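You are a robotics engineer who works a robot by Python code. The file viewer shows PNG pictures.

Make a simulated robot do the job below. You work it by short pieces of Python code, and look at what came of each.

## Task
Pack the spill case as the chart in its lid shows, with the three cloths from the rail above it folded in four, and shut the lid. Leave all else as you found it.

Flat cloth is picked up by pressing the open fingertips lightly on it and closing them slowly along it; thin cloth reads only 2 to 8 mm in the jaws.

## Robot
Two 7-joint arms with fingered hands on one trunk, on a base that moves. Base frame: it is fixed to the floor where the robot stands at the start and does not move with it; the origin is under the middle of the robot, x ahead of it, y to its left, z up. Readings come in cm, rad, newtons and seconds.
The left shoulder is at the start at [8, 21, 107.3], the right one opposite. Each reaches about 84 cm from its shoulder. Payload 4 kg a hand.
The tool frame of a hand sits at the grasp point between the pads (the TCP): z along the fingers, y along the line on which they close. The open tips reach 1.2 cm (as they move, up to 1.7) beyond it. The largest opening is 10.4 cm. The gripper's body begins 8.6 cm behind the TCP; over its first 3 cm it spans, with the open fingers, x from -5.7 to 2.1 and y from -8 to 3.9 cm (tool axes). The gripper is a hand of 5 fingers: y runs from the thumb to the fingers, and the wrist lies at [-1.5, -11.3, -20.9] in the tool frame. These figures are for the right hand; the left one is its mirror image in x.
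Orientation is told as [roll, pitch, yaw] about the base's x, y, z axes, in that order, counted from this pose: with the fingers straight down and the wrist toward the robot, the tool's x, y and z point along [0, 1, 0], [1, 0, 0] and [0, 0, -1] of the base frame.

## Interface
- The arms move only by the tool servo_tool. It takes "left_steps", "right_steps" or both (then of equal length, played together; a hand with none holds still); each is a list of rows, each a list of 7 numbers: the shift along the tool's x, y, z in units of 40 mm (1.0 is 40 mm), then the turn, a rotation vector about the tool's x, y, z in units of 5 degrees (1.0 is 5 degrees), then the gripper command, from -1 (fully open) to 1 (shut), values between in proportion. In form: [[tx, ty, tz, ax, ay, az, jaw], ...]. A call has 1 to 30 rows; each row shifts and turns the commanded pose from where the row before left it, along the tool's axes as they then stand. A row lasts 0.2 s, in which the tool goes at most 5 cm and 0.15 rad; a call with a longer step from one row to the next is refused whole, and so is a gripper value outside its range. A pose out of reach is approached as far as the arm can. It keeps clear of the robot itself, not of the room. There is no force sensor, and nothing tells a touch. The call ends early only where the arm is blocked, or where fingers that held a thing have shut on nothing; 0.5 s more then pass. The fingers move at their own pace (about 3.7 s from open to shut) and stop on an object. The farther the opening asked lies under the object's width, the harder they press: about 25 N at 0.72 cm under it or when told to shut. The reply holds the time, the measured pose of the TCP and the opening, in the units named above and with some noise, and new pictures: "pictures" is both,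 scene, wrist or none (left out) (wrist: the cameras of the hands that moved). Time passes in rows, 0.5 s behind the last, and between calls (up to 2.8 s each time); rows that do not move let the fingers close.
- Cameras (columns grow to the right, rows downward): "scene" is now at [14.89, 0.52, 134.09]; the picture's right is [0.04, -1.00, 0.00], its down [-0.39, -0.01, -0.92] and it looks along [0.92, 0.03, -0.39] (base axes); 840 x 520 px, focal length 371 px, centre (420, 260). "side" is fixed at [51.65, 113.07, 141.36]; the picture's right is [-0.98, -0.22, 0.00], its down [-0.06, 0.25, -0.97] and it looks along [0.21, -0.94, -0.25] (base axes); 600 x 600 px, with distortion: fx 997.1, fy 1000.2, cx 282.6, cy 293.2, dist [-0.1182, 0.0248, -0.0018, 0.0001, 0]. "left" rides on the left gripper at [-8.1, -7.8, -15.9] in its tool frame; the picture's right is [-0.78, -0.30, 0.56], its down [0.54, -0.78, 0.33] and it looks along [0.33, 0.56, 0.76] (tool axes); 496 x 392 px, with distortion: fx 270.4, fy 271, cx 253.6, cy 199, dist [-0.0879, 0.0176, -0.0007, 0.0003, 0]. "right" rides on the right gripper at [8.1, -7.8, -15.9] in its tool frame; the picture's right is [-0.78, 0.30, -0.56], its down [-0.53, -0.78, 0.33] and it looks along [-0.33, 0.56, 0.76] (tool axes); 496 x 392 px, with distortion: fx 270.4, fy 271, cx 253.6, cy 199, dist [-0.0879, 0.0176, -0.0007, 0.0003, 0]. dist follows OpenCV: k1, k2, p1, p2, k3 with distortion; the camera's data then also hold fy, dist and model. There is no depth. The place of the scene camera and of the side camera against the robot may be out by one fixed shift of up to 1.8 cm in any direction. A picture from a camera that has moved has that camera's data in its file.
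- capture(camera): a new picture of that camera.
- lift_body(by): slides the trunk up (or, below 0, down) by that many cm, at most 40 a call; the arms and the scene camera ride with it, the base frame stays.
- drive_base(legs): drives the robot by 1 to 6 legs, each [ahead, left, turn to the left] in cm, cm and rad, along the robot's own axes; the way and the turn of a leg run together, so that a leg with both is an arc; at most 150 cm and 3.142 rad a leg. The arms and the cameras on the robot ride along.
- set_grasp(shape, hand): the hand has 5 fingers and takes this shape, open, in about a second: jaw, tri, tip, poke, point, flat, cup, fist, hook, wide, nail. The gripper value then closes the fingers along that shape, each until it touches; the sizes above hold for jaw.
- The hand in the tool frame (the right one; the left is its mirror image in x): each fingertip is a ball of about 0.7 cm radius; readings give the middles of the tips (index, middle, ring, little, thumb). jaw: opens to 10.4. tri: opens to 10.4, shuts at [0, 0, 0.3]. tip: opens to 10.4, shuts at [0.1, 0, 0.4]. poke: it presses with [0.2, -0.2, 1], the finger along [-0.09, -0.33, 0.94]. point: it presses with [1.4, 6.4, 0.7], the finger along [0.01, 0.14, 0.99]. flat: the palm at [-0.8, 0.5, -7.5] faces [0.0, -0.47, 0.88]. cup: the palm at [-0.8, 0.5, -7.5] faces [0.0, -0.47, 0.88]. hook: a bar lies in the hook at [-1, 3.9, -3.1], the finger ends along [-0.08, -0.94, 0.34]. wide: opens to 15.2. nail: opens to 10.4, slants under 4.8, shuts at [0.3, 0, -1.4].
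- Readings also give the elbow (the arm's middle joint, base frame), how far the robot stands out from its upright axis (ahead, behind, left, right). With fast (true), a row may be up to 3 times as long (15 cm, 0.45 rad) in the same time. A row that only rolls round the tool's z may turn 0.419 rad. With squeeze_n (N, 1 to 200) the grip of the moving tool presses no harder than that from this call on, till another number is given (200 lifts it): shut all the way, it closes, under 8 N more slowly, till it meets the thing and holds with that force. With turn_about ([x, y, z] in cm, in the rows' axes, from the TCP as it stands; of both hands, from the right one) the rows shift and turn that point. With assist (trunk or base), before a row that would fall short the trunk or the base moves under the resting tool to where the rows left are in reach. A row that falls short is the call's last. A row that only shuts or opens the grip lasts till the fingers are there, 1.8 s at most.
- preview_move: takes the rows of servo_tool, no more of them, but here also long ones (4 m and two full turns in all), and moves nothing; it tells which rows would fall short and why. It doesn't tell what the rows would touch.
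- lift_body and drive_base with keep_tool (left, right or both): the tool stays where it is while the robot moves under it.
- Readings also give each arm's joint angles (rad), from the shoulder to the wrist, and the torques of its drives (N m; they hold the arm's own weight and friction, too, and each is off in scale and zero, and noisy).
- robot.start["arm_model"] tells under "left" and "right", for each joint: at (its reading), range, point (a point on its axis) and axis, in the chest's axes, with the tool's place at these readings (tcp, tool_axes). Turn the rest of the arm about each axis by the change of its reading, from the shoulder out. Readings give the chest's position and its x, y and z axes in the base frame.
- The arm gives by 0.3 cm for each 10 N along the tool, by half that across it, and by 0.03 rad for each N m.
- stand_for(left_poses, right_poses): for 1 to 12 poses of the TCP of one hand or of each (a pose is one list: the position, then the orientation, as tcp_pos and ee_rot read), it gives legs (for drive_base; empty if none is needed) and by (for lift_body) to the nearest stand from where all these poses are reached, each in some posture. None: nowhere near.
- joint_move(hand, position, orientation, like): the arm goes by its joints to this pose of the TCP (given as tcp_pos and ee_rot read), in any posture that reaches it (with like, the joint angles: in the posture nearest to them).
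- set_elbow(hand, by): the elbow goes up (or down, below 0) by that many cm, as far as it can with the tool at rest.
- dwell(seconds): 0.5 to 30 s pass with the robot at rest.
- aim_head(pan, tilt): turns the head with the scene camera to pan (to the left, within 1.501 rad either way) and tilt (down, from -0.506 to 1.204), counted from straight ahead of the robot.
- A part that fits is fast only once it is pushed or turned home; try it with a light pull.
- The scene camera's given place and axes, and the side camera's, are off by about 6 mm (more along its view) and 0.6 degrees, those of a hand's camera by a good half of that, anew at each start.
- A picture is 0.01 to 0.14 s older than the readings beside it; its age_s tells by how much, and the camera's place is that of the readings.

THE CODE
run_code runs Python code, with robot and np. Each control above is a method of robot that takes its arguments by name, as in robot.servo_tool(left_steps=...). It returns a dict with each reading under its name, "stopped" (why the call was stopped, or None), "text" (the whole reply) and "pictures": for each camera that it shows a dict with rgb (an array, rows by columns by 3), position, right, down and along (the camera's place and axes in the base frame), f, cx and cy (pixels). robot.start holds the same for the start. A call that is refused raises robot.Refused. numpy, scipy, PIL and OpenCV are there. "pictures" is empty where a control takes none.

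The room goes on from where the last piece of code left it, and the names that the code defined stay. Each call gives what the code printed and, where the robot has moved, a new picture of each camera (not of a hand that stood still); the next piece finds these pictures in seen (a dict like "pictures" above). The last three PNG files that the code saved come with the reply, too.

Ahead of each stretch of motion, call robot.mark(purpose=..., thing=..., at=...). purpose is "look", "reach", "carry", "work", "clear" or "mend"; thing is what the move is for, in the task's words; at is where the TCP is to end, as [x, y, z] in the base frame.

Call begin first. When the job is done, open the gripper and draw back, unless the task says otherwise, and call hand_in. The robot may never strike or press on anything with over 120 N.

Request:
begin()

```text
The code runs in /workdir/runs/start0.
time: 0.0
left_tcp_pos: [52.69, 20.64, 116.15]
left_ee_rot: [0.002, -0.002, -0.002]
left_width: 10.37
left_shape: jaw
left_fingertips: [[-0.6, 5.75, 0.33], [1.1, 5.91, 0.4], [2.77, 5.98, 0.0], [4.3, 5.68, -1.96], [-0.01, -5.92, 0.23]]
left_joint angles: [0.574, 1.827, -0.661, 1.342, 1.115, -2.014, 0.569]
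left_joint torques: [0.33, 11.66, 3.54, -0.06, -0.39, 0.78, 0.04]
left_elbow: [32.0, 38.0, 113.3]
right_tcp_pos: [56.97, -16.04, 118.91]
right_ee_rot: [-0.002, 0.002, 0.002]
right_width: 10.37
right_shape: jaw
right_fingertips: [[0.58, 5.78, 0.31], [-1.11, 5.91, 0.41], [-2.75, 5.95, -0.02], [-4.26, 5.73, -1.94], [0.05, -5.84, 0.24]]
right_joint angles: [-0.438, 1.852, 0.531, 1.063, -0.862, -2.018, -0.33]
right_joint torques: [0.71, 12.92, -1.91, 1.37, 0.17, 0.71, -0.01]
right_elbow: [34.1, -7.6, 113.9]
trunk travel left (down, up): [-44.8, 39.2]
robot x, y, heading: [0.16, -0.26, -0.001]
stands out: [65.0, 27.0, 46.0, 30.0]
chest position: [0.34, 0.08, 107.24]
chest axes: [[1.0, 0.0, -0.0032], [0.0, 1.0, -0.0007], [0.0032, 0.0007, 1.0]]
head pan, tilt: [0.037, 0.398]
at 0 s; pictures: scene, right, left, side
```

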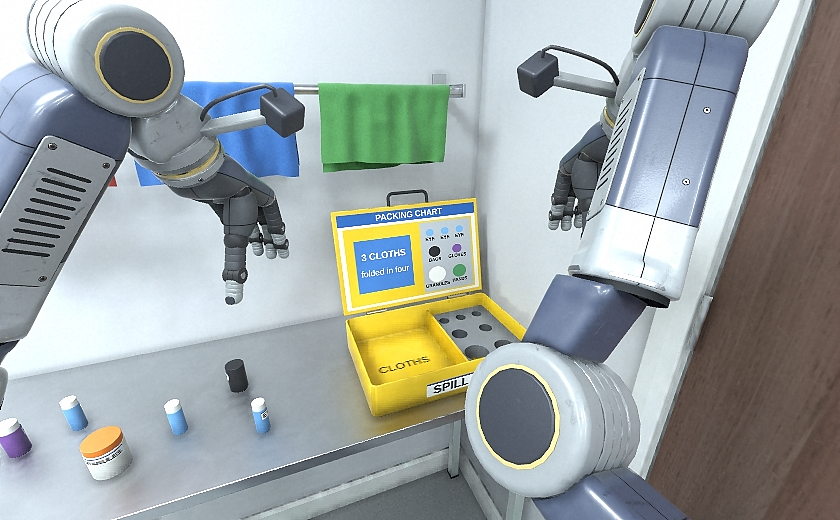

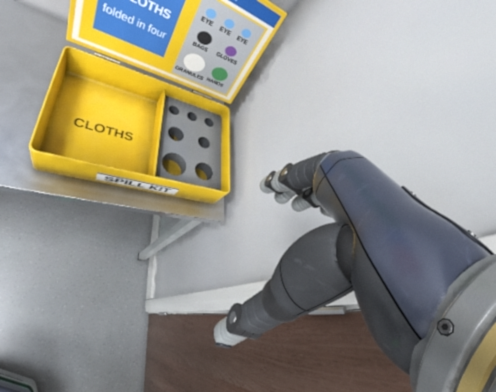

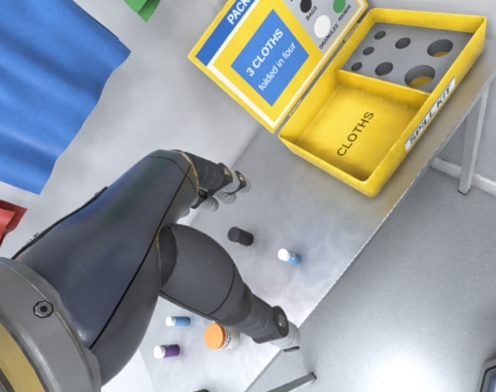

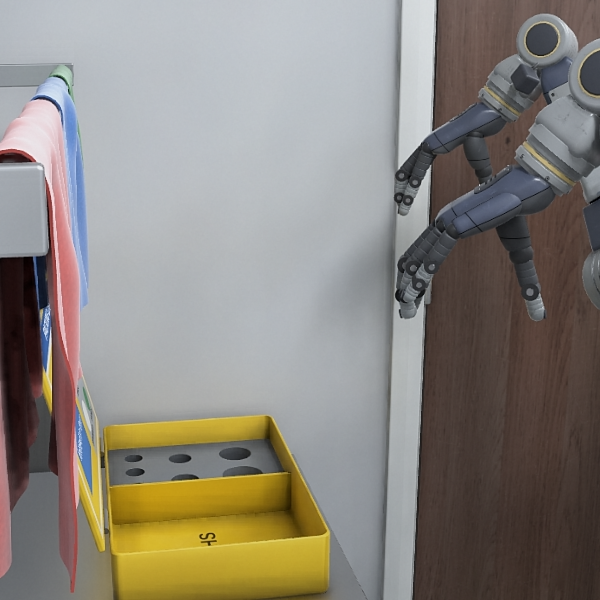

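```python
import json, os
from PIL import Image
st=robot.start
for k,v in st.items():
    if k not in('pictures','text'): print(k, v)
for k,p in st['pictures'].items():
    print(k,{a:b for a,b in p.items() if a!='rgb'})
    Image.fromarray(p['rgb']).save(f'start_{k}.png')
print(os.getcwd(), os.listdir('.'))
print([m for m in dir(robot) if not m.startswith('_')])
im=Image.fromarray(st['pictures']['scene']['rgb'])
im.crop((300,170,560,430)).resize((1040,1040),Image.LANCZOS).save('a.png')
im.crop((0,320,320,520)).resize((1280,800),Image.LANCZOS).save('b.png')
Image.fromarray(st['pictures']['right']['rgb']).crop((0,0,300,240)).resize((1200,960),Image.LANCZOS).save('c.png')
```

```text
stopped None
time 0.0
left_tcp_pos [52.69, 20.64, 116.15]
left_ee_rot [0.002, -0.002, -0.002]
left_width 10.37
left_shape jaw
left_fingertips [[-0.6, 5.75, 0.33], [1.1, 5.91, 0.4], [2.77, 5.98, 0.0], [4.3, 5.68, -1.96], [-0.01, -5.92, 0.23]]
left_joint angles [0.574, 1.827, -0.661, 1.342, 1.115, -2.014, 0.569]
left_joint torques [0.33, 11.66, 3.54, -0.06, -0.39, 0.78, 0.04]
left_elbow [32.0, 38.0, 113.3]
right_tcp_pos [56.97, -16.04, 118.91]
right_ee_rot [-0.002, 0.002, 0.002]
right_width 10.37
right_shape jaw
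right_fingertips [[0.58, 5.78, 0.31], [-1.11, 5.91, 0.41], [-2.75, 5.95, -0.02], [-4.26, 5.73, -1.94], [0.05, -5.84, 0.24]]
right_joint angles [-0.438, 1.852, 0.531, 1.063, -0.862, -2.018, -0.33]
right_joint torques [0.71, 12.92, -1.91, 1.37, 0.17, 0.71, -0.01]
right_elbow [34.1, -7.6, 113.9]
trunk travel left (down, up) [-44.8, 39.2]
robot x, y, heading [0.16, -0.26, -0.001]
stands out [65.0, 27.0, 46.0, 30.0]
chest position [0.34, 0.08, 107.24]
chest axes [[1.0, 0.0, -0.0032], [0.0, 1.0, -0.0007], [0.0032, 0.0007, 1.0]]
head pan, tilt [0.037, 0.398]
arm_model {'left': {'at': [0.57439, 1.82701, -0.66113, 1.34251, 1.11544, -2.01359, 0.5688], 'range': [[-1.8675, 1.8675], [-1.15192, 2.16421], [-2.56563, 2.56563], [0.03491, 2.56563], [-2.86234, 2.86234], [-2.00713, 2.00713], [-3.00197, 3.00197]], 'point': [[7.64, 20.92, 7.05], [7.66, 20.92, 0.05], [14.96, 25.65, 2.36], [31.67, 37.93, 6.21], [33.46, 31.93, 13.76], [40.45, 21.94, 30.11], [44.7, 21.94, 24.56]], 'axis': [[-0.0032, -0.0007, 1.0], [0.5433, -0.8395, 0.0011], [-0.8113, -0.5254, -0.2564], [0.5614, -0.5776, -0.5926], [-0.3426, 0.4896, -0.8018], [-0.4297, -0.8406, -0.3297], [-0.608, -0.0005, 0.7939]], 'slides': [False, False, False, False, False, False, False], 'tcp': [51.95, 20.46, 9.28], 'tool_axes': [[0.0025, 1.0, 0.0026], [1.0, -0.0025, 0.0078], [0.0078, 0.0026, -1.0]]}, 'right': {'at': [-0.43825, 1.85127, 0.53006, 1.0636, -0.86167, -2.01708, -0.32934], 'range': [[-1.8675, 1.8675], [-1.15192, 2.16421], [-2.56563, 2.56563], [0.03491, 2.56563], [-2.86234, 2.86234], [-2.00713, 2.00713], [-3.00197, 3.00197]], 'point': [[7.64, -21.08, 7.02], [7.66, -21.08, 0.02], [15.48, -17.41, 2.54], [33.75, -7.73, 6.76], [36.24, -11.79, 15.33], [44.77, -17.73, 32.88], [49.01, -17.72, 27.31]], 'axis': [[0.0032, 0.0007, -1.0], [0.4244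, -0.9055, 0.0007], [0.8692, 0.4076, 0.2799], [0.4944, -0.7215, -0.4848], [0.4184, -0.2914, 0.8603], [-0.2563, -0.9465, -0.1959], [0.6054, 0.0008, -0.7959]], 'slides': [False, False, False, False, False, False, False], 'tcp': [56.21, -16.21, 12.01], 'tool_axes': [[-0.0011, 1.0, 0.0001], [1.0, 0.0011, 0.0045], [0.0045, 0.0001, -1.0]]}}
scene {'position': array([ 14.89,   0.52, 134.09]), 'right': array([ 3.630e-02, -9.993e-01,  6.000e-04]), 'down': array([-0.3898, -0.0147, -0.9208]), 'along': array([ 0.9202,  0.0332, -0.3901]), 'f': 371.1, 'cx': 420.0, 'cy': 260.0, 'age_s': 0.043}
right {'position': array([ 49.12,  -7.79, 134.77]), 'right': array([ 0.2984, -0.7748,  0.5573]), 'down': array([-0.777 , -0.5363, -0.3296]), 'along': array([ 0.5543, -0.3347, -0.7621]), 'f': 270.4, 'cx': 253.6, 'cy': 199.0, 'fy': 271.0, 'dist': array([-0.0879,  0.0176, -0.0007,  0.0003,  0.    ]), 'model': 'radial', 'age_s': 0.018}
left {'position': array([ 44.87,  12.45, 131.99]), 'right': array([-0.2973, -0.775 , -0.5578]), 'down': array([-0.7753,  0.5369, -0.3327]), 'along': array([ 0.5573,  0.3335, -0.7604]), 'f': 270.4, 'cx': 253.6, 'cy': 199.0, 'fy': 271.0, 'dist': array([-0.0879,  0.0176, -0.0007,  0.0003,  0.    ]), 'model': 'radial', 'age_s': 0.046}
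side {'position': array([ 51.65, 113.07, 141.36]), 'right': array([-0.9759, -0.2181,  0.    ]), 'down': array([-0.0556,  0.2487, -0.967 ]), 'along': array([ 0.2109, -0.9437, -0.2549]), 'f': 997.1, 'cx': 282.6, 'cy': 293.2, 'fy': 1000.2, 'dist': array([-1.182e-01,  2.480e-02, -1.800e-03,  1.000e-04,  0.000e+00]), 'model': 'radial', 'age_s': 0.024}
/workdir/runs/start0 ['start_scene.png', 'start_side.png', 'now.json', '.link', '.new', '.mark', '.shown', 'start_right.png', 'printed.txt', 'start_left.png', 'pics']
['Refused', 'start']
at 0 s; pictures: a.png, b.png, c.png
```

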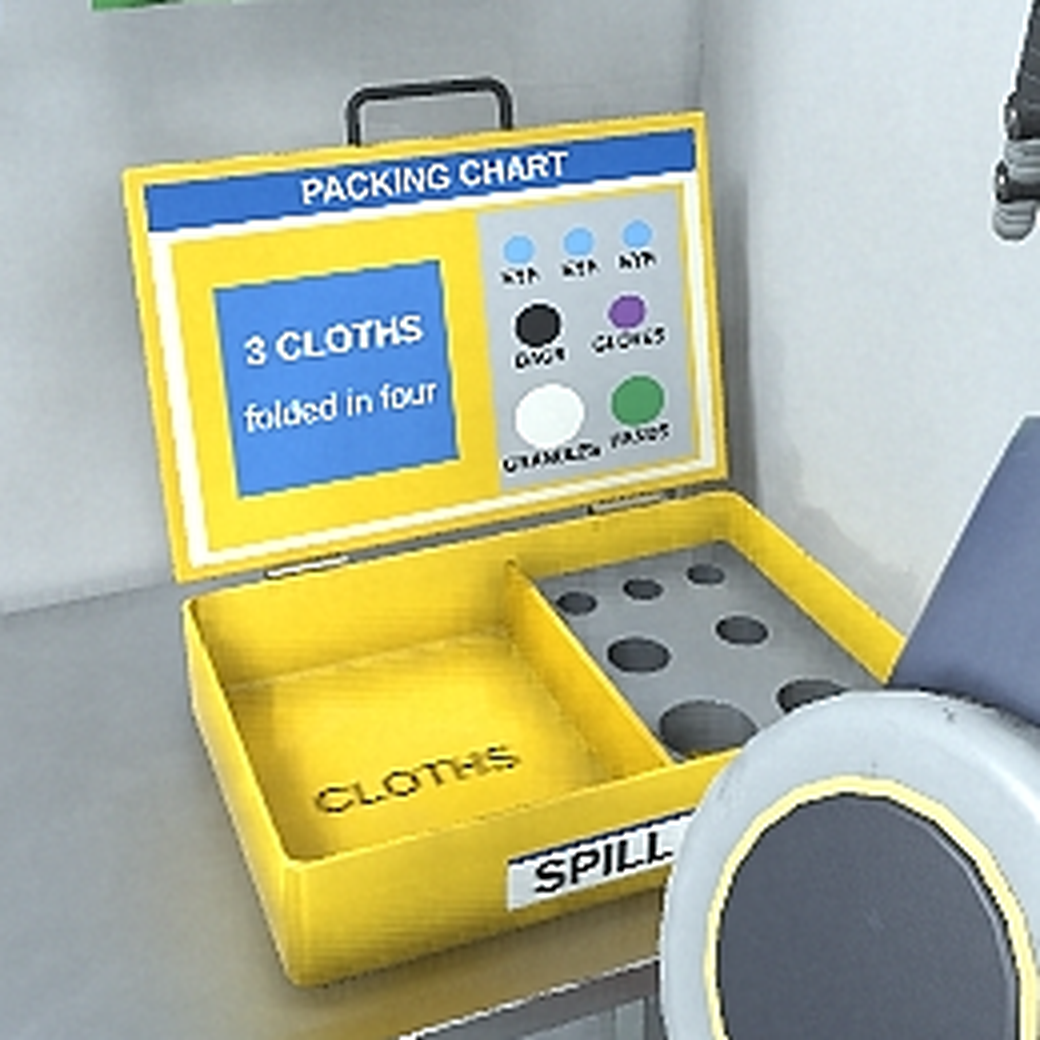

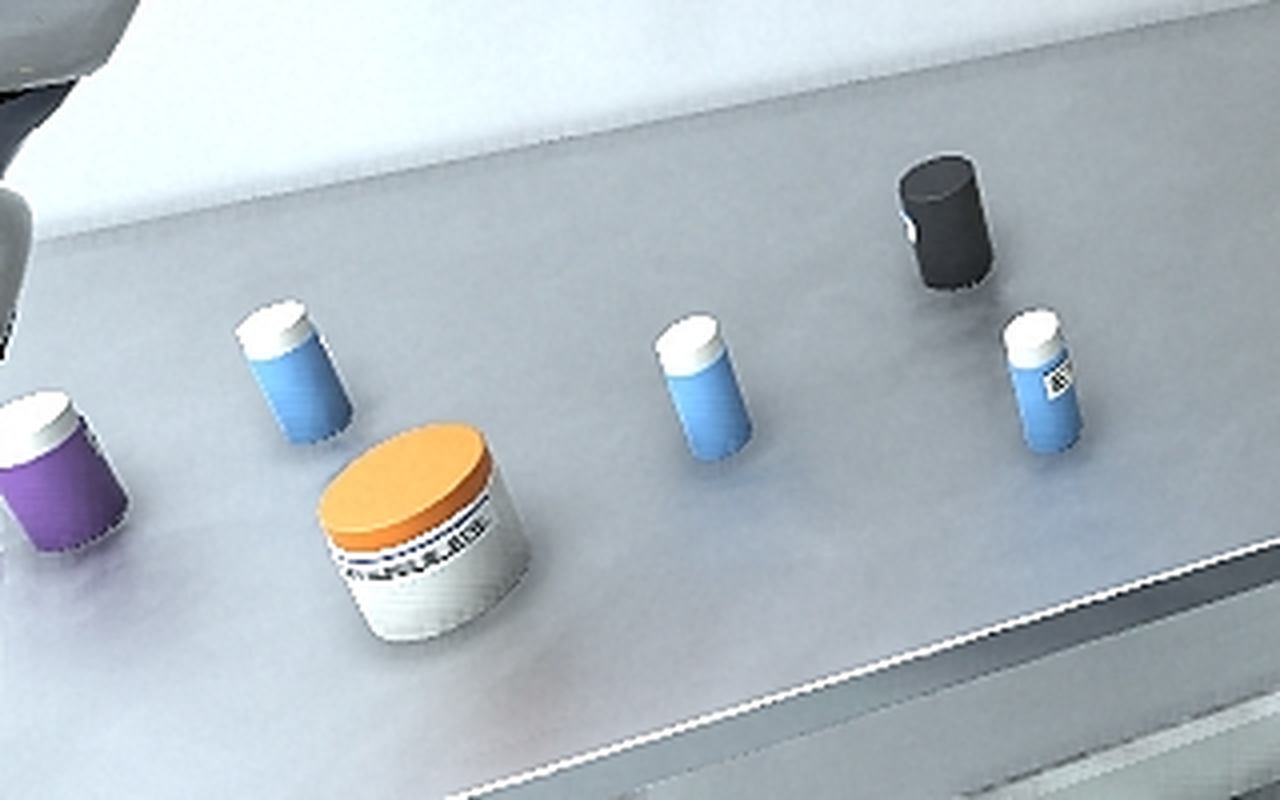

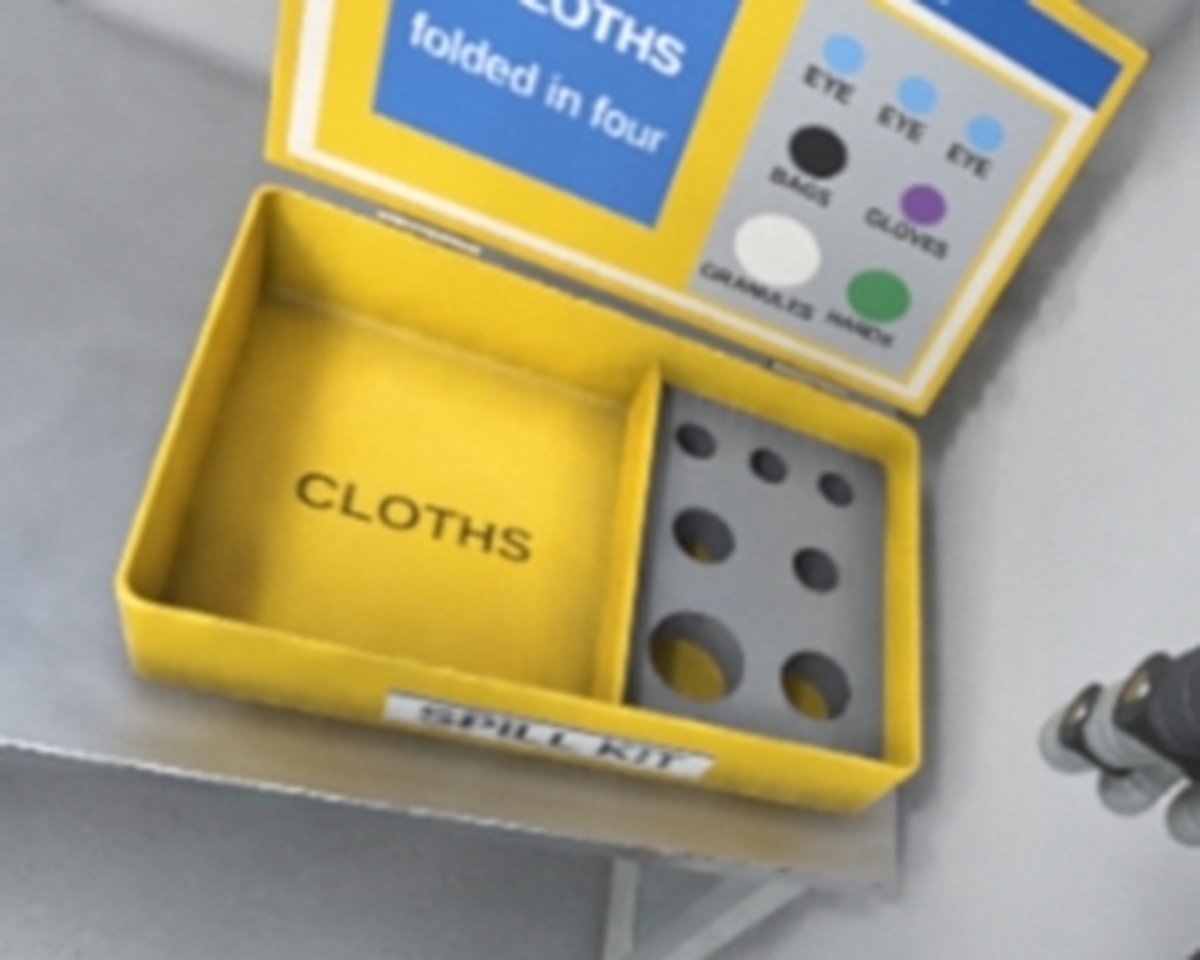

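```python
import cv2
from scipy.spatial.transform import Rotation as Rot
def KD(c):
    K=np.array([[c['f'],0,c['cx']],[0,c.get('fy',c['f']),c['cy']],[0,0,1.]])
    D=np.array(c.get('dist',np.zeros(5)),float)
    return K,D
def Rc(c): return np.array([c['right'],c['down'],c['along']],float)
def ray(c,u,v):
    K,D=KD(c)
    x=cv2.undistortPointsIter(np.array([[[u,v]]],float),K,D,None,None,(3,50,1e-9))[0,0]
    d=Rc(c).T@np.array([x[0],x[1],1.]); return np.array(c['position'],float), d/np.linalg.norm(d)
def proj(c,P):
    K,D=KD(c); P=np.atleast_2d(np.array(P,float))
    Q=(P-np.array(c['position']))@Rc(c).T
    return cv2.projectPoints(Q,np.zeros(3),np.zeros(3),K,D)[0][:,0]
def tri(*obs):
    A=np.zeros((3,3));b=np.zeros(3);rs=[]
    for c,u,v in obs:
        o,d=ray(c,u,v);M=np.eye(3)-np.outer(d,d);A+=M;b+=M@o;rs.append((o,M))
    P=np.linalg.solve(A,b)
    return P.round(2),[round(float(np.linalg.norm(M@(P-o))),2) for o,M in rs]
def onz(c,u,v,z):
    o,d=ray(c,u,v); return o+d*(z-o[2])/d[2]
def crop(c,box,s,name,grid=0):
    from PIL import ImageDraw
    im=Image.fromarray(c['rgb']).crop(box); im=im.resize((im.width*s,im.height*s),Image.BICUBIC)
    if grid:
        d=ImageDraw.Draw(im)
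        for x in range((box[0]//grid+1)*grid,box[2],grid):
            X=(x-box[0]+.5)*s; d.line([(X,0),(X,8)],fill=(255,0,0)); d.text((X+2,8),str(x),fill=(255,0,0))
            for y in range((box[1]//grid+1)*grid,box[3],grid):
                Y=(y-box[1]+.5)*s; d.ellipse([X-1,Y-1,X+1,Y+1],fill=(255,0,0))
        for y in range((box[1]//grid+1)*grid,box[3],grid):
            Y=(y-box[1]+.5)*s; d.line([(0,Y),(8,Y)],fill=(255,0,0)); d.text((10,Y-4),str(y),fill=(255,0,0))
    im.save(name)
S0=st['pictures']; sc,R_,L_,sd=S0['scene'],S0['right'],S0['left'],S0['side']
crop(L_,(170,0,496,210),4,'a.png',20)
crop(sd,(0,280,400,600),3,'b.png',20)
print('FL top',tri((sc,374,386),(R_,30.5,147),(L_,365,185),(sd,329,532)))
print('BL top',tri((sc,346.5,320),(R_,66,47),(L_,279,132),(sd,112,555)))
print('BR top',tri((sc,484,293),(R_,228,107),(L_,370,9),(sd,105,427)))
print('FL bot',tri((sc,375,416),(R_,34,168),(L_,370,197),(sd,328,591)))
print('gran',tri((sc,476.5,352),(R_,174,164),(L_,420,76),(sd,241,472)))
print('eye1',tri((sc,444,320.5),(R_,174,110),(L_,358,66),(sd,135,472)))
```

```text
FL top (array([68.23, 11.22, 85.62]), [0.54, 0.39, 0.85, 0.73])
BL top (array([91.07, 20.96, 85.15]), [0.54, 1.14, 0.39, 0.62])
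BR top (array([106.21, -13.44,  85.13]), [0.73, 0.75, 0.4, 0.49])
FL bot (array([68.4 , 11.39, 78.05]), [0.57, 0.86, 0.59, 0.52])
gran (array([84.09, -9.81, 81.77]), [0.58, 0.86, 0.71, 1.03])
eye1 (array([96.64, -2.82, 82.61]), [0.13, 1.04, 0.93, 1.9])
at 0 s; pictures: a.png, b.png
```

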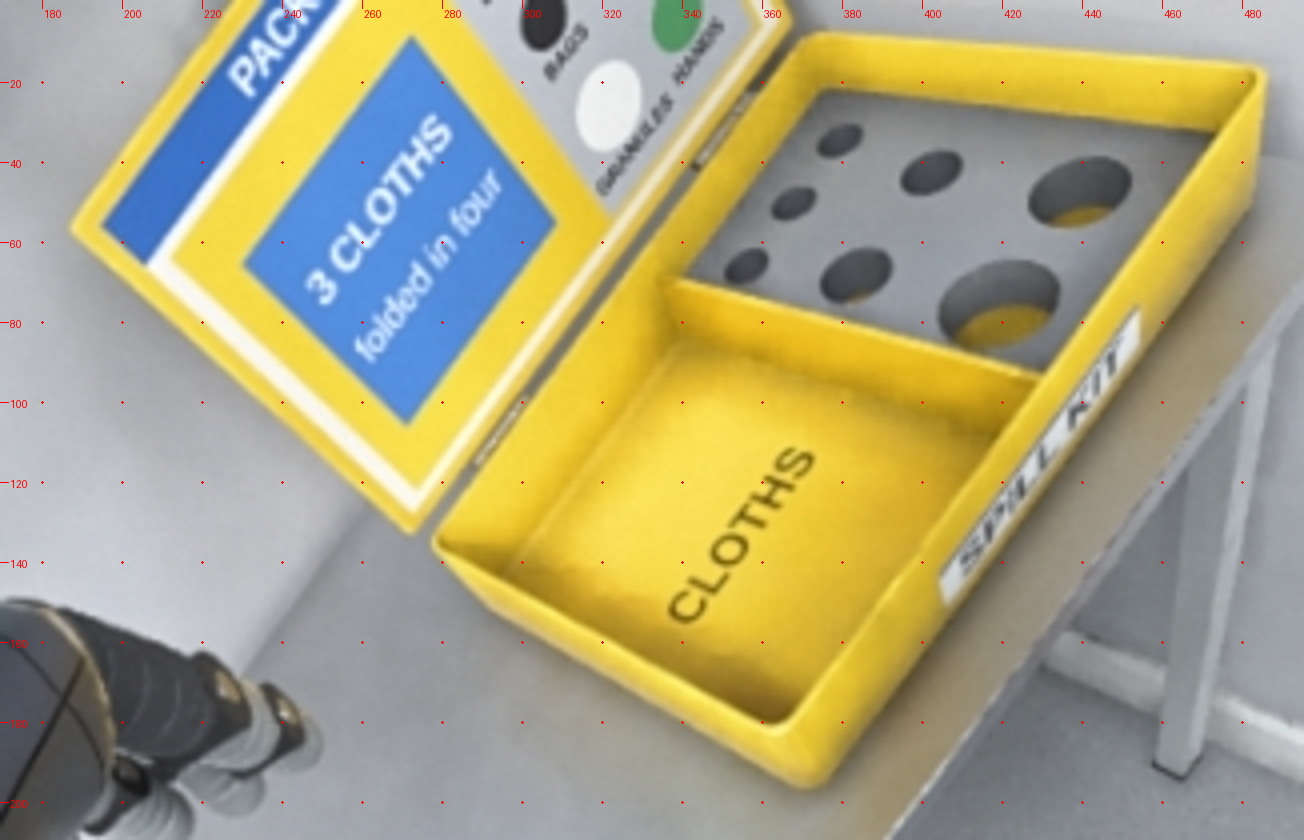

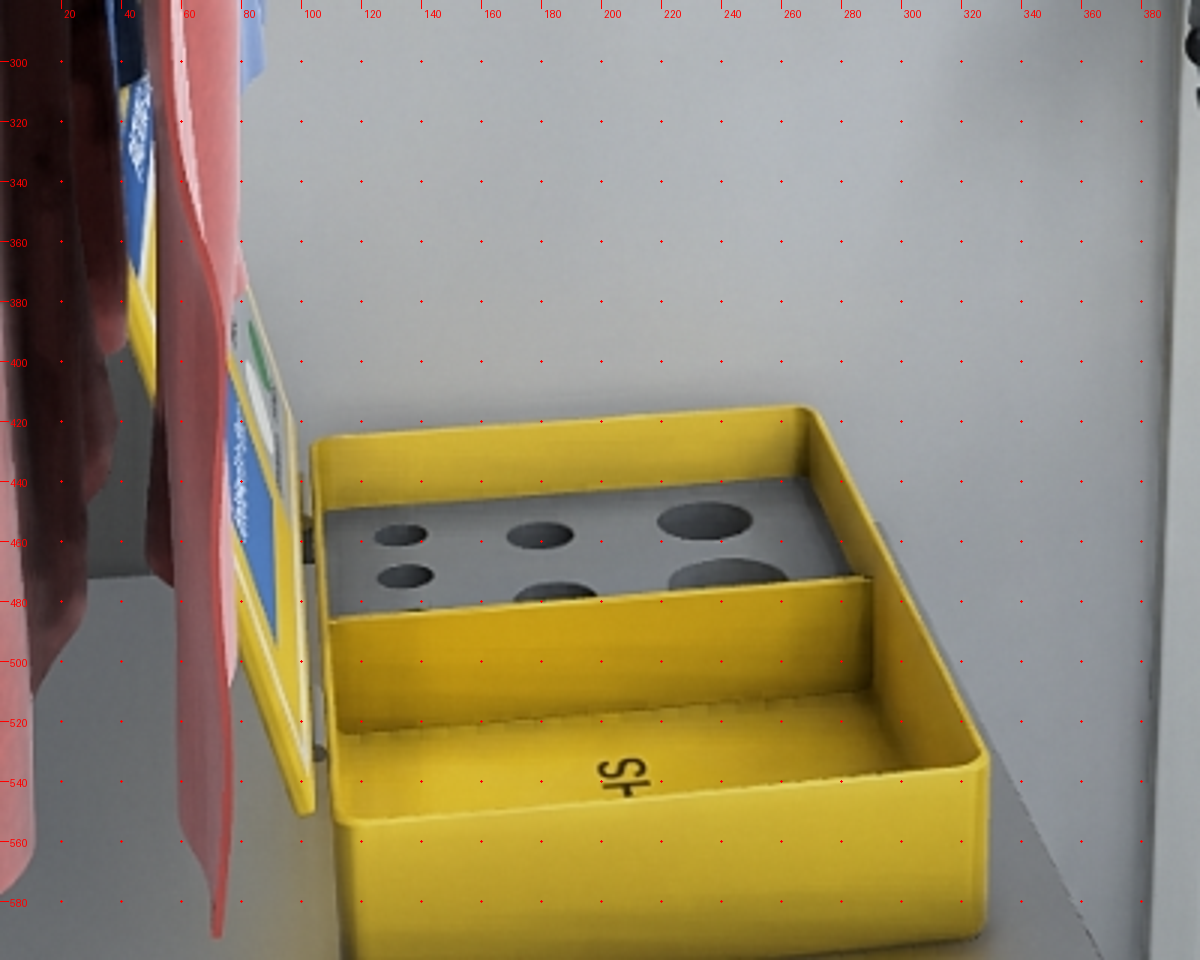

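```python
robot.mark(purpose="look",thing="table and rail",at=[52.7,20.6,116.2])
r=robot.aim_head(pan=0.95,tilt=0.55)
print(r['text'])
H1=r['pictures']['scene']
```

```text
time: 1.6
left_tcp_pos: [52.72, 20.62, 116.17]
left_ee_rot: [0.0, 0.0, -0.002]
left_width: 10.37
left_shape: jaw
left_fingertips: [[-0.6, 5.75, 0.33], [1.1, 5.91, 0.4], [2.77, 5.98, 0.0], [4.3, 5.68, -1.96], [-0.01, -5.92, 0.23]]
left_joint angles: [0.572, 1.827, -0.661, 1.339, 1.115, -2.014, 0.567]
left_joint torques: [0.28, 11.82, 3.49, -0.09, -0.4, 0.78, 0.0]
left_elbow: [32.0, 38.0, 113.4]
right_tcp_pos: [56.94, -16.01, 118.92]
right_ee_rot: [-0.002, 0.003, 0.002]
right_width: 10.37
right_shape: jaw
right_fingertips: [[0.58, 5.78, 0.31], [-1.11, 5.91, 0.41], [-2.75, 5.95, -0.02], [-4.26, 5.73, -1.94], [0.05, -5.84, 0.24]]
right_joint angles: [-0.438, 1.852, 0.529, 1.063, -0.862, -2.018, -0.328]
right_joint torques: [1.24, 12.63, -1.95, 1.51, 0.15, 0.7, -0.03]
right_elbow: [34.1, -7.6, 113.9]
trunk travel left (down, up): [-44.8, 39.2]
robot x, y, heading: [0.16, -0.26, -0.001]
stands out: [65.0, 27.0, 46.0, 30.0]
chest position: [0.33, 0.08, 107.24]
chest axes: [[1.0, 0.0, -0.0031], [0.0, 1.0, -0.0008], [0.0031, 0.0008, 1.0]]
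head pan, tilt: [0.951, 0.55]
at 2 s; pictures: scene, side
```

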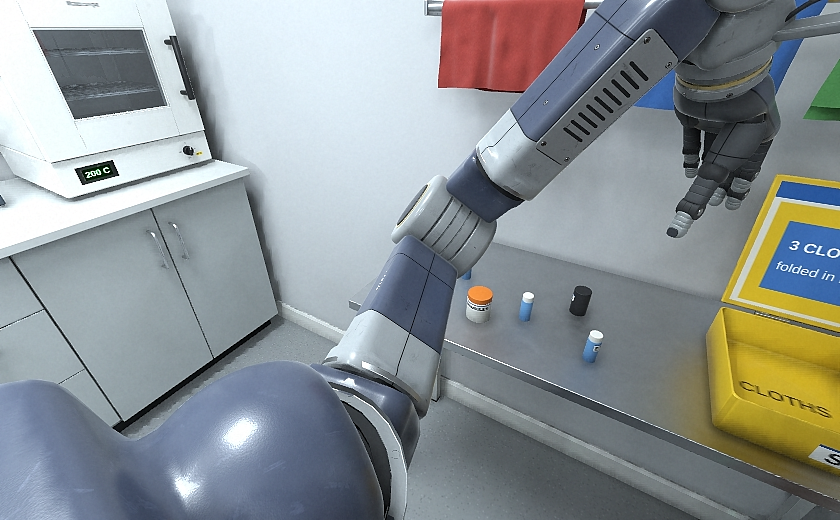

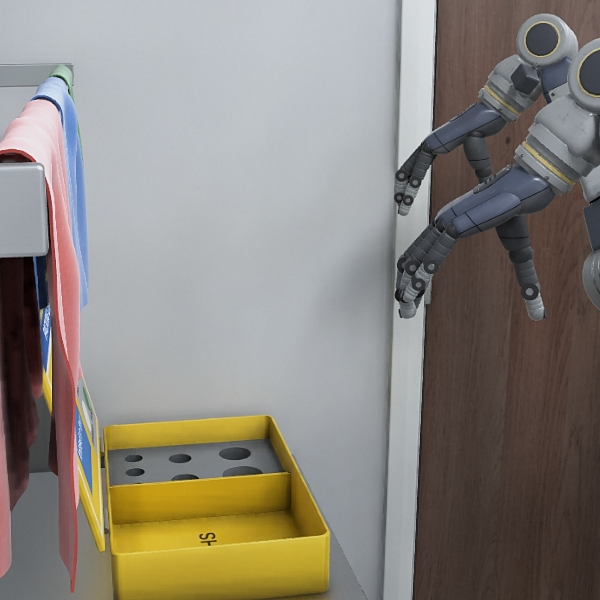

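```python
zt=77.3
print('front edge')
E=np.array([onz(sc,112,519,zt),onz(sc,320,455,zt),onz(sc,465,410,zt),onz(H1,444,338,zt),onz(H1,350,301,zt),onz(H1,800,507,zt),onz(R_,0,186,zt),onz(R_,223,221,zt),onz(L_,390,209,zt),onz(L_,495,62,zt)])
print(E.round(1))
p=np.polyfit(E[:,1],E[:,0],1);print(p,np.arctan(-p[0]))
th=0.41
def toT(P):
    P=np.array(P,float);c,s=np.cos(th),np.sin(th)
    return np.stack([c*P[...,0]+s*P[...,1],-s*P[...,0]+c*P[...,1],P[...,2]],-1)
def frT(P):
    P=np.array(P,float);c,s=np.cos(th),np.sin(th)
    return np.stack([c*P[...,0]-s*P[...,1],s*P[...,0]+c*P[...,1],P[...,2]],-1)
print(toT(E).round(1))
print('back',toT(np.array([onz(sc,10,380,zt),onz(sc,320,320,zt),onz(H1,500,244,zt),onz(H1,720,300,zt)])).round(1))
for n,uv in dict(eyeA=(263,428),bags=(239,387),eyeB=(180,429),gran=(111,468),eyeC=(79,425),glov=(20,451)).items():
    print(n,toT(onz(sc,*uv,zt)).round(1))
for n,P in dict(FL=[68.23, 11.22, 85.62],BL=[91.07, 20.96, 85.15],BR=[106.21, -13.44,  85.13]).items(): print(n,toT(P).round(1))
print('side cam',toT(sd['position']))
crop(sc,(170,50,490,210),4,'a.png',20)
crop(H1,(400,0,840,140),3,'b.png',20)
crop(L_,(0,0,250,392),3,'c.png',20)
```

```text
front edge
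[[ 48.9  47.4  77.3]
 [ 60.7  19.7  77.3]
 [ 72.   -6.5  77.3]
 [ 47.5  53.4  77.3]
 [ 37.1  76.4  77.3]
 [ 66.4  -0.3  77.3]
 [ 61.9  13.1  77.3]
 [ 80.  -27.4  77.3]
 [ 64.2  10.1  77.3]
 [ 78.8 -22.4  77.3]]
[-0.41065264 68.46866837] 0.3896558259434552
[[ 63.7  24.   77.3]
 [ 63.5  -6.2  77.3]
 [ 63.5 -34.7  77.3]
 [ 64.9  30.   77.3]
 [ 64.5  55.3  77.3]
 [ 60.8 -26.7  77.3]
 [ 62.  -12.7  77.3]
 [ 62.4 -57.   77.3]
 [ 62.9 -16.3  77.3]
 [ 63.3 -52.   77.3]]
back [[108.1  55.4  77.3]
 [108.3 -12.   77.3]
 [109.5  34.3  77.3]
 [110.3 -20.8  77.3]]
eyeA [73.5  3.1 77.3]
bags [87.2  7.9 77.3]
eyeB [78.9 17.7 77.3]
gran [73.8 27.  77.3]
eyeC [87.  35.9 77.3]
glov [83.7 43.2 77.3]
FL [ 67.  -16.9  85.6]
BL [ 91.9 -17.1  85.2]
BR [ 92.1 -54.7  85.1]
side cam [ 92.44004721  83.11067965 141.36      ]
at 2 s; pictures: a.png, b.png, c.png
```

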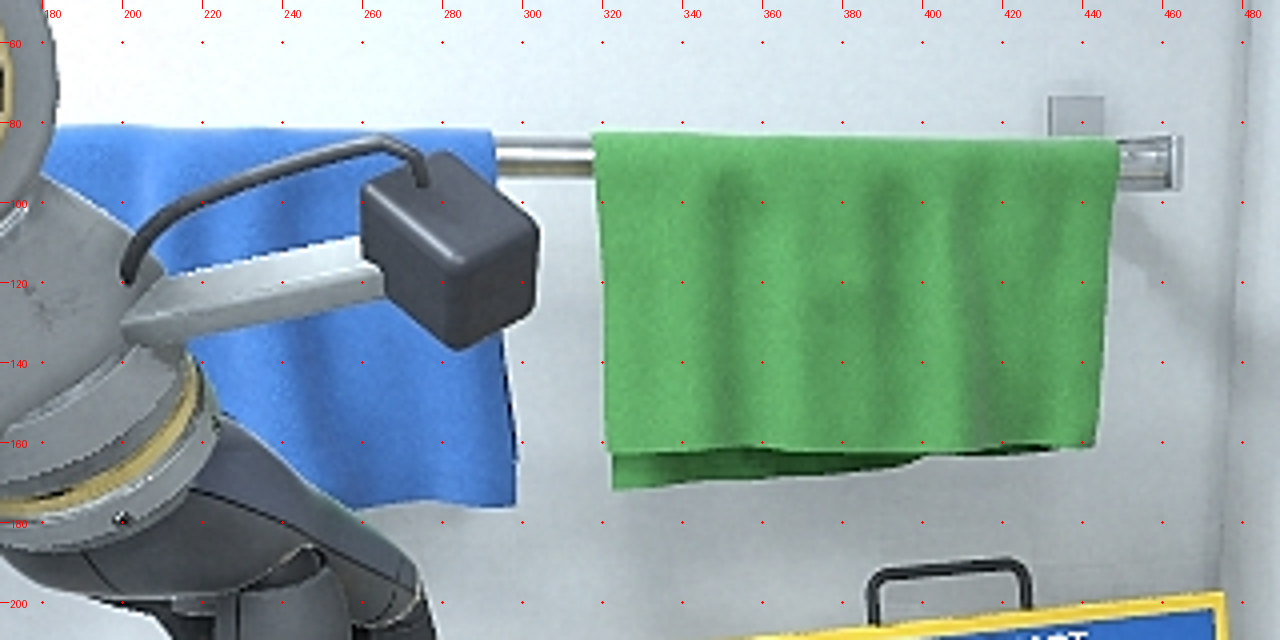

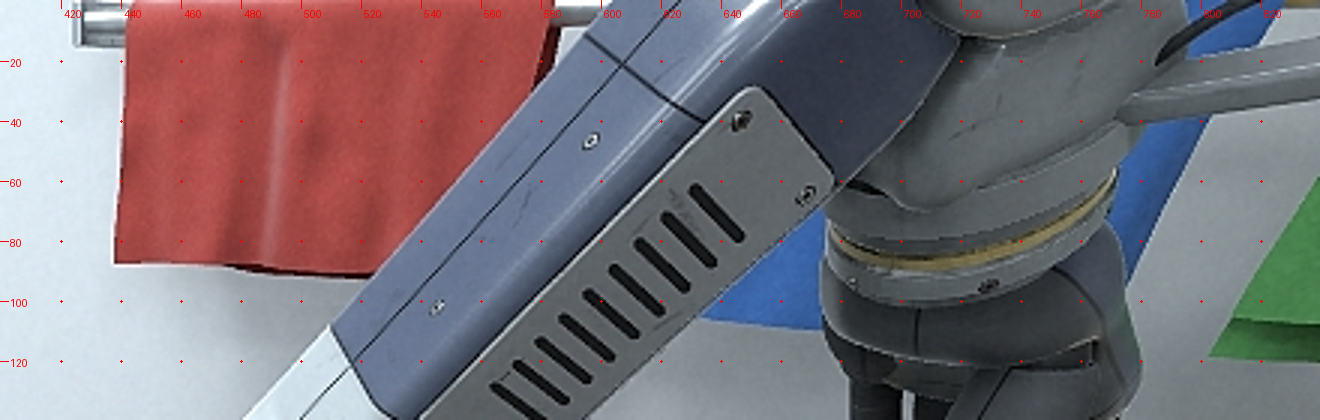

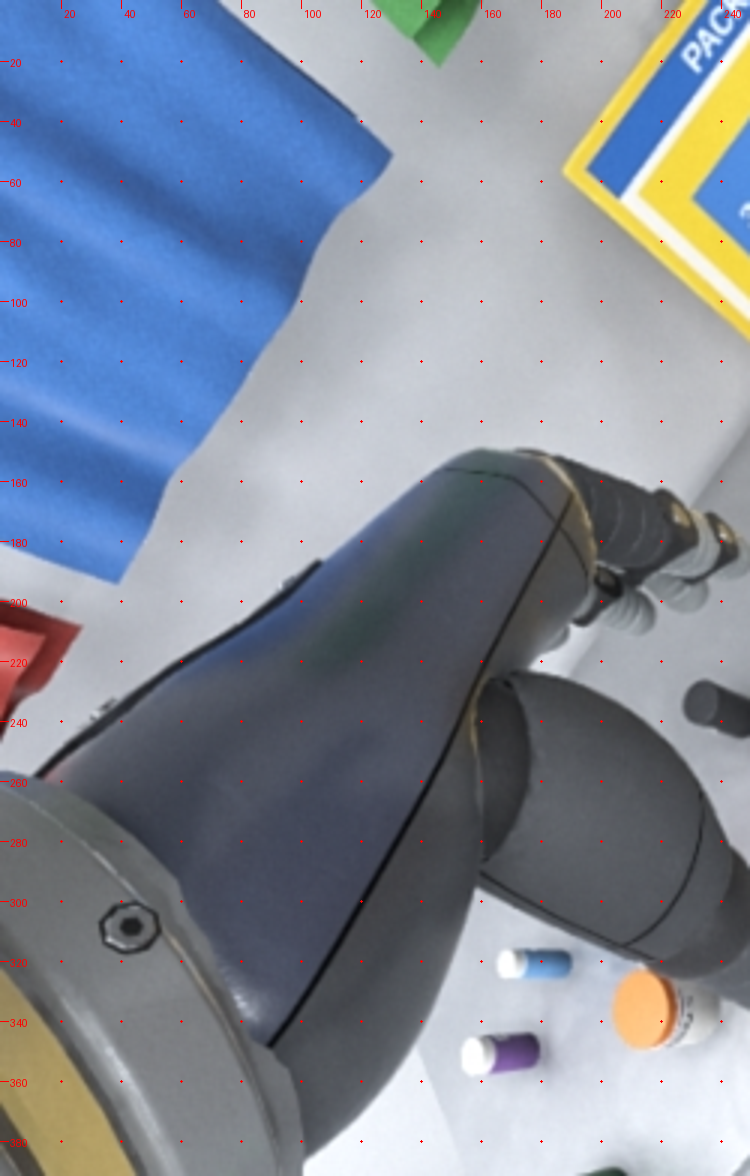

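```python
def onu(c,u,v,U):
    o,d=ray(c,u,v);o=toT(o);d=toT(d); return o+d*(U-o[0])/d[0]
def triT(*o):
    P,e=tri(*o); return toT(P).round(1),e
print('blue BR',triT((sc,298,176),(L_,130,51),(sd,87,300)))
print('blue BL',triT((sc,141,186),(L_,39,194)))
print('green back BL',triT((sc,322.5,171.5),(L_,146,22),(H1,803,118)))
print('red BL',triT((H1,438,87),(sd,72,591)))
print('rail R end',triT((sc,448,85),(sd,66,66)))
print('lid TL',triT((sc,331,212),(L_,187,56),(H1,777,175)))
print('lid TR',triT((sc,475.5,197.5),(R_,287,13)))
for U in (98,100,102):
  print(U)
  for n,c,uv in [('gTL',sc,(318,83)),('gTR',sc,(449,85)),('gBL',sc,(321,162)),('gBR',sc,(443,161)),('gbackBL',sc,(322.5,171.5)),('bTR',sc,(293,82)),('bBR',sc,(298,176)),('bBL',sc,(141,186)),('rTL',H1,(442,0)),('rBL',H1,(438,87)),('rTR',H1,(586,0)),('rail',sc,(305,89)),('railL',H1,(432,8))]:
    print('  ',n,onu(c,*uv,U).round(1))
crop(sd,(0,40,150,320),4,'a.png',20)
```

```text
blue BR (array([ 93.9,  -9.8, 119. ]), [1.37, 0.92, 2.29])
blue BL (array([ 91.9,  16.2, 120.6]), [0.09, 0.09])
green back BL (array([ 91.4, -14.6, 121.2]), [0.26, 0.25, 0.16])
red BL (array([ 94.2,  48.8, 121.2]), [0.38, 0.38])
rail R end (array([ 95.1, -43.9, 137.5]), [0.16, 0.16])
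lid TL (array([ 96.2, -16.1, 111.5]), [0.28, 0.21, 0.1])
lid TR (array([ 92.8, -51.4, 112.5]), [0.22, 0.22])
98
   gTL [ 98.  -16.5 137.7]
   gTR [ 98.  -45.5 137.8]
   gBL [ 98.  -15.5 122.3]
   gBR [ 98.  -44.5 121. ]
   gbackBL [ 98.  -15.6 120.3]
   bTR [ 98.  -11.7 137.8]
   bBR [ 98.  -10.4 119.6]
   bBL [ 98.   18.  119.6]
   rTL [ 98.   50.1 138.1]
   rBL [ 98.   50.7 121. ]
   rTR [ 98.   20.7 137.1]
   rail [ 98.  -13.8 136.6]
   railL [ 98.   52.6 136.7]
100
   gTL [100.  -16.7 137.8]
   gTR [100.  -46.5 137.9]
   gBL [100.  -15.7 122. ]
   gBR [100.  -45.4 120.7]
   gbackBL [100.  -15.9 120. ]
   bTR [100.  -11.9 137.9]
   bBR [100.  -10.5 119.3]
   bBL [100.   18.5 119.3]
   rTL [100.   51.2 138.2]
   rBL [100.   51.7 120.8]
   rTR [100.   21.1 137.2]
   rail [100.  -14.  136.7]
   railL [100.   53.7 136.8]
102
   gTL [102.  -17.  137.9]
   gTR [102.  -47.4 138. ]
   gBL [102.  -16.  121.7]
   gBR [102.  -46.3 120.4]
   gbackBL [102.  -16.1 119.6]
   bTR [102. -12. 138.]
   bBR [102.  -10.7 119. ]
   bBL [102.   19.1 118.9]
   rTL [102.   52.3 138.3]
   rBL [102.   52.8 120.5]
   rTR [102.   21.5 137.3]
   rail [102.  -14.2 136.7]
   railL [102.   54.8 136.9]
at 2 s; pictures: a.png
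```

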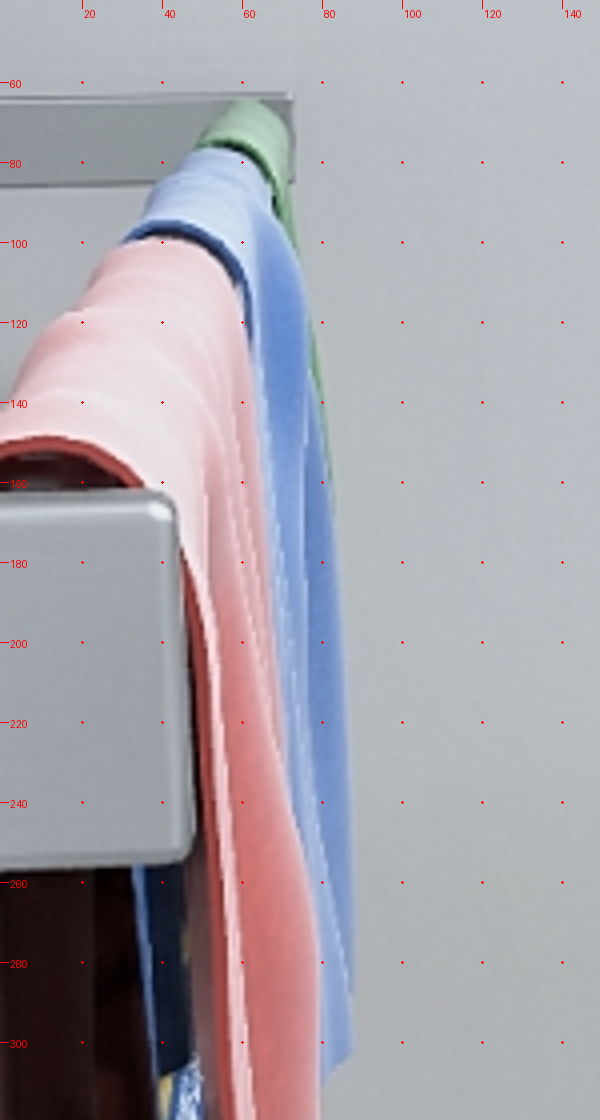

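```python
from scipy.optimize import least_squares
from scipy.spatial.transform import Slerp
R0=np.array([[0,1,0],[1,0,0],[0,0,-1.]]).T
def Rz(a): return Rot.from_euler('z',a).as_matrix()
def Rx(a): return Rot.from_euler('x',a).as_matrix()
def Ry(a): return Rot.from_euler('y',a).as_matrix()
def e2R(e): return Rot.from_euler('xyz',e).as_matrix()@R0
def R2e(R): return Rot.from_matrix(R@R0.T).as_euler('xyz')
def ori(yaw=0,pitch=0,roll=0):
    # degrees, in table frame; pitch>0: fingers swing forward; roll>0: fingers swing to the left
    return Rz(th+np.radians(yaw))@Ry(-np.radians(pitch))@Rx(np.radians(roll))@R0
AM=st['arm_model']
def fk(h,q):
    m=AM[h];R=np.eye(3);t=np.zeros(3);pts=[]
    for i in range(7):
        p=np.array(m['point'][i]);a=np.array(m['axis'][i]);a=a/np.linalg.norm(a)
        pts.append(R@p+t)
        Ri=Rot.from_rotvec(a*(q[i]-m['at'][i])).as_matrix()
        t=t+R@(p-Ri@p);R=R@Ri
    return R@np.array(m['tcp'])+t,R@np.array(m['tool_axes']).T,np.array(pts)
def ik(h,P,R,base,q0=None,w=0.02):
    # base=(u,v,heading rel. table,chest z); P in table frame
    Rb=Rz(th+base[2]);cb=frT([base[0],base[1],base[3]])
    p=Rb.T@(frT(P)-cb);Rt=Rb.T@R
    rg=np.array(AM[h]['range'])
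    if q0 is None: q0=np.array([0.3,1.2,-0.5,1.2,0.5,-1.0,0.3])*(np.array([1,1,1,1,1,1,1]) if h=='left' else np.array([-1,1,-1,1,-1,1,-1]))
    q0=np.clip(q0,rg[:,0]+.03,rg[:,1]-.03)
    def f(q):
        a,b,_=fk(h,q); return np.r_[a-p,20*Rot.from_matrix(b.T@Rt).as_rotvec(),w*(q-q0)]
    s=least_squares(f,q0,bounds=(rg[:,0]+.02,rg[:,1]-.02))
    a,b,pts=fk(h,s.x)
    return s.x,np.linalg.norm(s.fun[:6]),toT(pts@Rb.T+cb)
print('green',toT(onz(L_,203,396,83.5)))
tg={'eyeA':([73.5,3,83],10),'eyeC':([87,36,83],40),'glov':([83.7,43.2,83],45),'green':([75,50,83],55),'hEye3':([87.5,-50.5,84],-20),'hEye1':([87.5,-41,84],-15),'hHands':([73,-50,84],-25)}
for base in [(33,15,0,120),(36,15,0,120),(35,12,0.3,120),(38,12,0.2,122)]:
    print(base)
    for n,(P,y) in tg.items():
        q,e,pts=ik('right',P,ori(y),base)
        print('  ',n,round(e,2),q.round(2),'elb',pts[3].round(0),'reach',np.linalg.norm(pts[5]-pts[1]).round(1))
```

```text
green [66.38771088 37.11887932 83.5       ]
(33, 15, 0, 120)
   eyeA 0.0 [-0.49 -0.08  0.23  2.05 -0.04 -1.33  0.09] elb [37. -8. 90.] reach 27.8
   eyeC 0.0 [-0.91  0.9   0.5   0.8  -0.29 -1.   -0.16] elb [ 54.  12. 100.] reach 53.7
   glov 0.0 [-0.98  1.02  0.49  0.58 -0.36 -0.9  -0.08] elb [ 54.  15. 103.] reach 56.4
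   green 0.0 [-1.13  1.03  0.47  0.55 -0.35 -0.89 -0.08] elb [ 50.  17. 103.] reach 56.7
   hEye3 0.0 [ 0.69  1.11  0.77  0.5  -0.22 -1.02 -0.83] elb [ 62. -22. 106.] reach 57.1
   hEye1 0.0 [ 0.38  0.9   0.83  0.98 -0.15 -1.22 -0.85] elb [ 62. -13. 100.] reach 51.0
   hHands 0.0 [ 0.62  0.84  0.92  1.15 -0.1  -1.36 -1.02] elb [ 59. -17.  99.] reach 48.2
(36, 15, 0, 120)
   eyeA 0.0 [-0.46 -0.19  0.15  2.13 -0.06 -1.31  0.14] elb [37. -9. 91.] reach 25.5
   eyeC 0.0 [-0.97  0.81  0.46  0.95 -0.26 -1.06 -0.11] elb [55. 11. 98.] reach 51.6
   glov 0.0 [-1.05  0.93  0.46  0.74 -0.34 -0.97 -0.05] elb [ 54.  14. 101.] reach 54.5
   green 0.0 [-1.2   0.96  0.43  0.68 -0.33 -0.95 -0.03] elb [ 51.  16. 101.] reach 55.2
   hEye3 0.0 [ 0.66  1.05  0.8   0.68 -0.19 -1.11 -0.9 ] elb [ 65. -20. 104.] reach 55.3
   hEye1 0.0 [ 0.37  0.84  0.86  1.1  -0.12 -1.29 -0.9 ] elb [ 64. -12.  99.] reach 49.0
   hHands 0.0 [ 0.64  0.81  0.94  1.21 -0.07 -1.42 -1.07] elb [ 61. -17.  99.] reach 47.0
(35, 12, 0.3, 120)
   eyeA 0.0 [-0.24 -0.38  0.13  2.26 -0.11 -1.25  0.26] elb [ 37. -12.  93.] reach 22.0
   eyeC 0.0 [-0.82  0.7   0.52  1.15 -0.29 -1.13 -0.07] elb [56. 11. 96.] reach 48.2
   glov 0.0 [-0.89  0.82  0.5   0.95 -0.36 -1.05 -0.  ] elb [55. 14. 98.] reach 51.5
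   green 0.0 [-1.03  0.86  0.46  0.86 -0.36 -1.02  0.03] elb [53. 15. 99.] reach 52.9
   hEye3 0.0 [ 0.94  0.98  0.89  0.87 -0.17 -1.23 -1.01] elb [ 69. -19. 102.] reach 52.7
   hEye1 0.0 [ 0.65  0.79  0.96  1.26 -0.1  -1.39 -1.01] elb [ 68. -11.  98.] reach 46.1
   hHands 0.0 [ 0.97  0.8   1.02  1.29 -0.07 -1.5  -1.19] elb [ 66. -17.  98.] reach 45.5
(38, 12, 0.2, 122)
   eyeA 0.0 [-0.31 -0.43  0.02  2.22 -0.2  -1.17  0.34] elb [ 37. -14.  96.] reach 23.2
   eyeC 0.0 [-0.93  0.68  0.47  1.1  -0.3  -1.07  0.  ] elb [56.  9. 98.] reach 49.0
   glov 0.0 [-1.    0.81  0.47  0.88 -0.37 -0.99  0.07] elb [ 56.  12. 100.] reach 52.5
   green 0.0 [-1.14  0.87  0.44  0.76 -0.39 -0.95  0.1 ] elb [ 54.  14. 101.] reach 54.2
   hEye3 0.0 [ 0.81  0.9   0.9   0.94 -0.12 -1.23 -1.03] elb [ 69. -19. 103.] reach 51.7
   hEye1 0.0 [ 0.51  0.71  0.97  1.31 -0.04 -1.37 -1.  ] elb [ 68. -11.  99.] reach 45.2
   hHands 0.0 [ 0.86  0.72  1.03  1.33 -0.01 -1.49 -1.2 ] elb [ 66. -17.  99.] reach 44.7
at 2 s; pictures: none, as the robot has not moved
```

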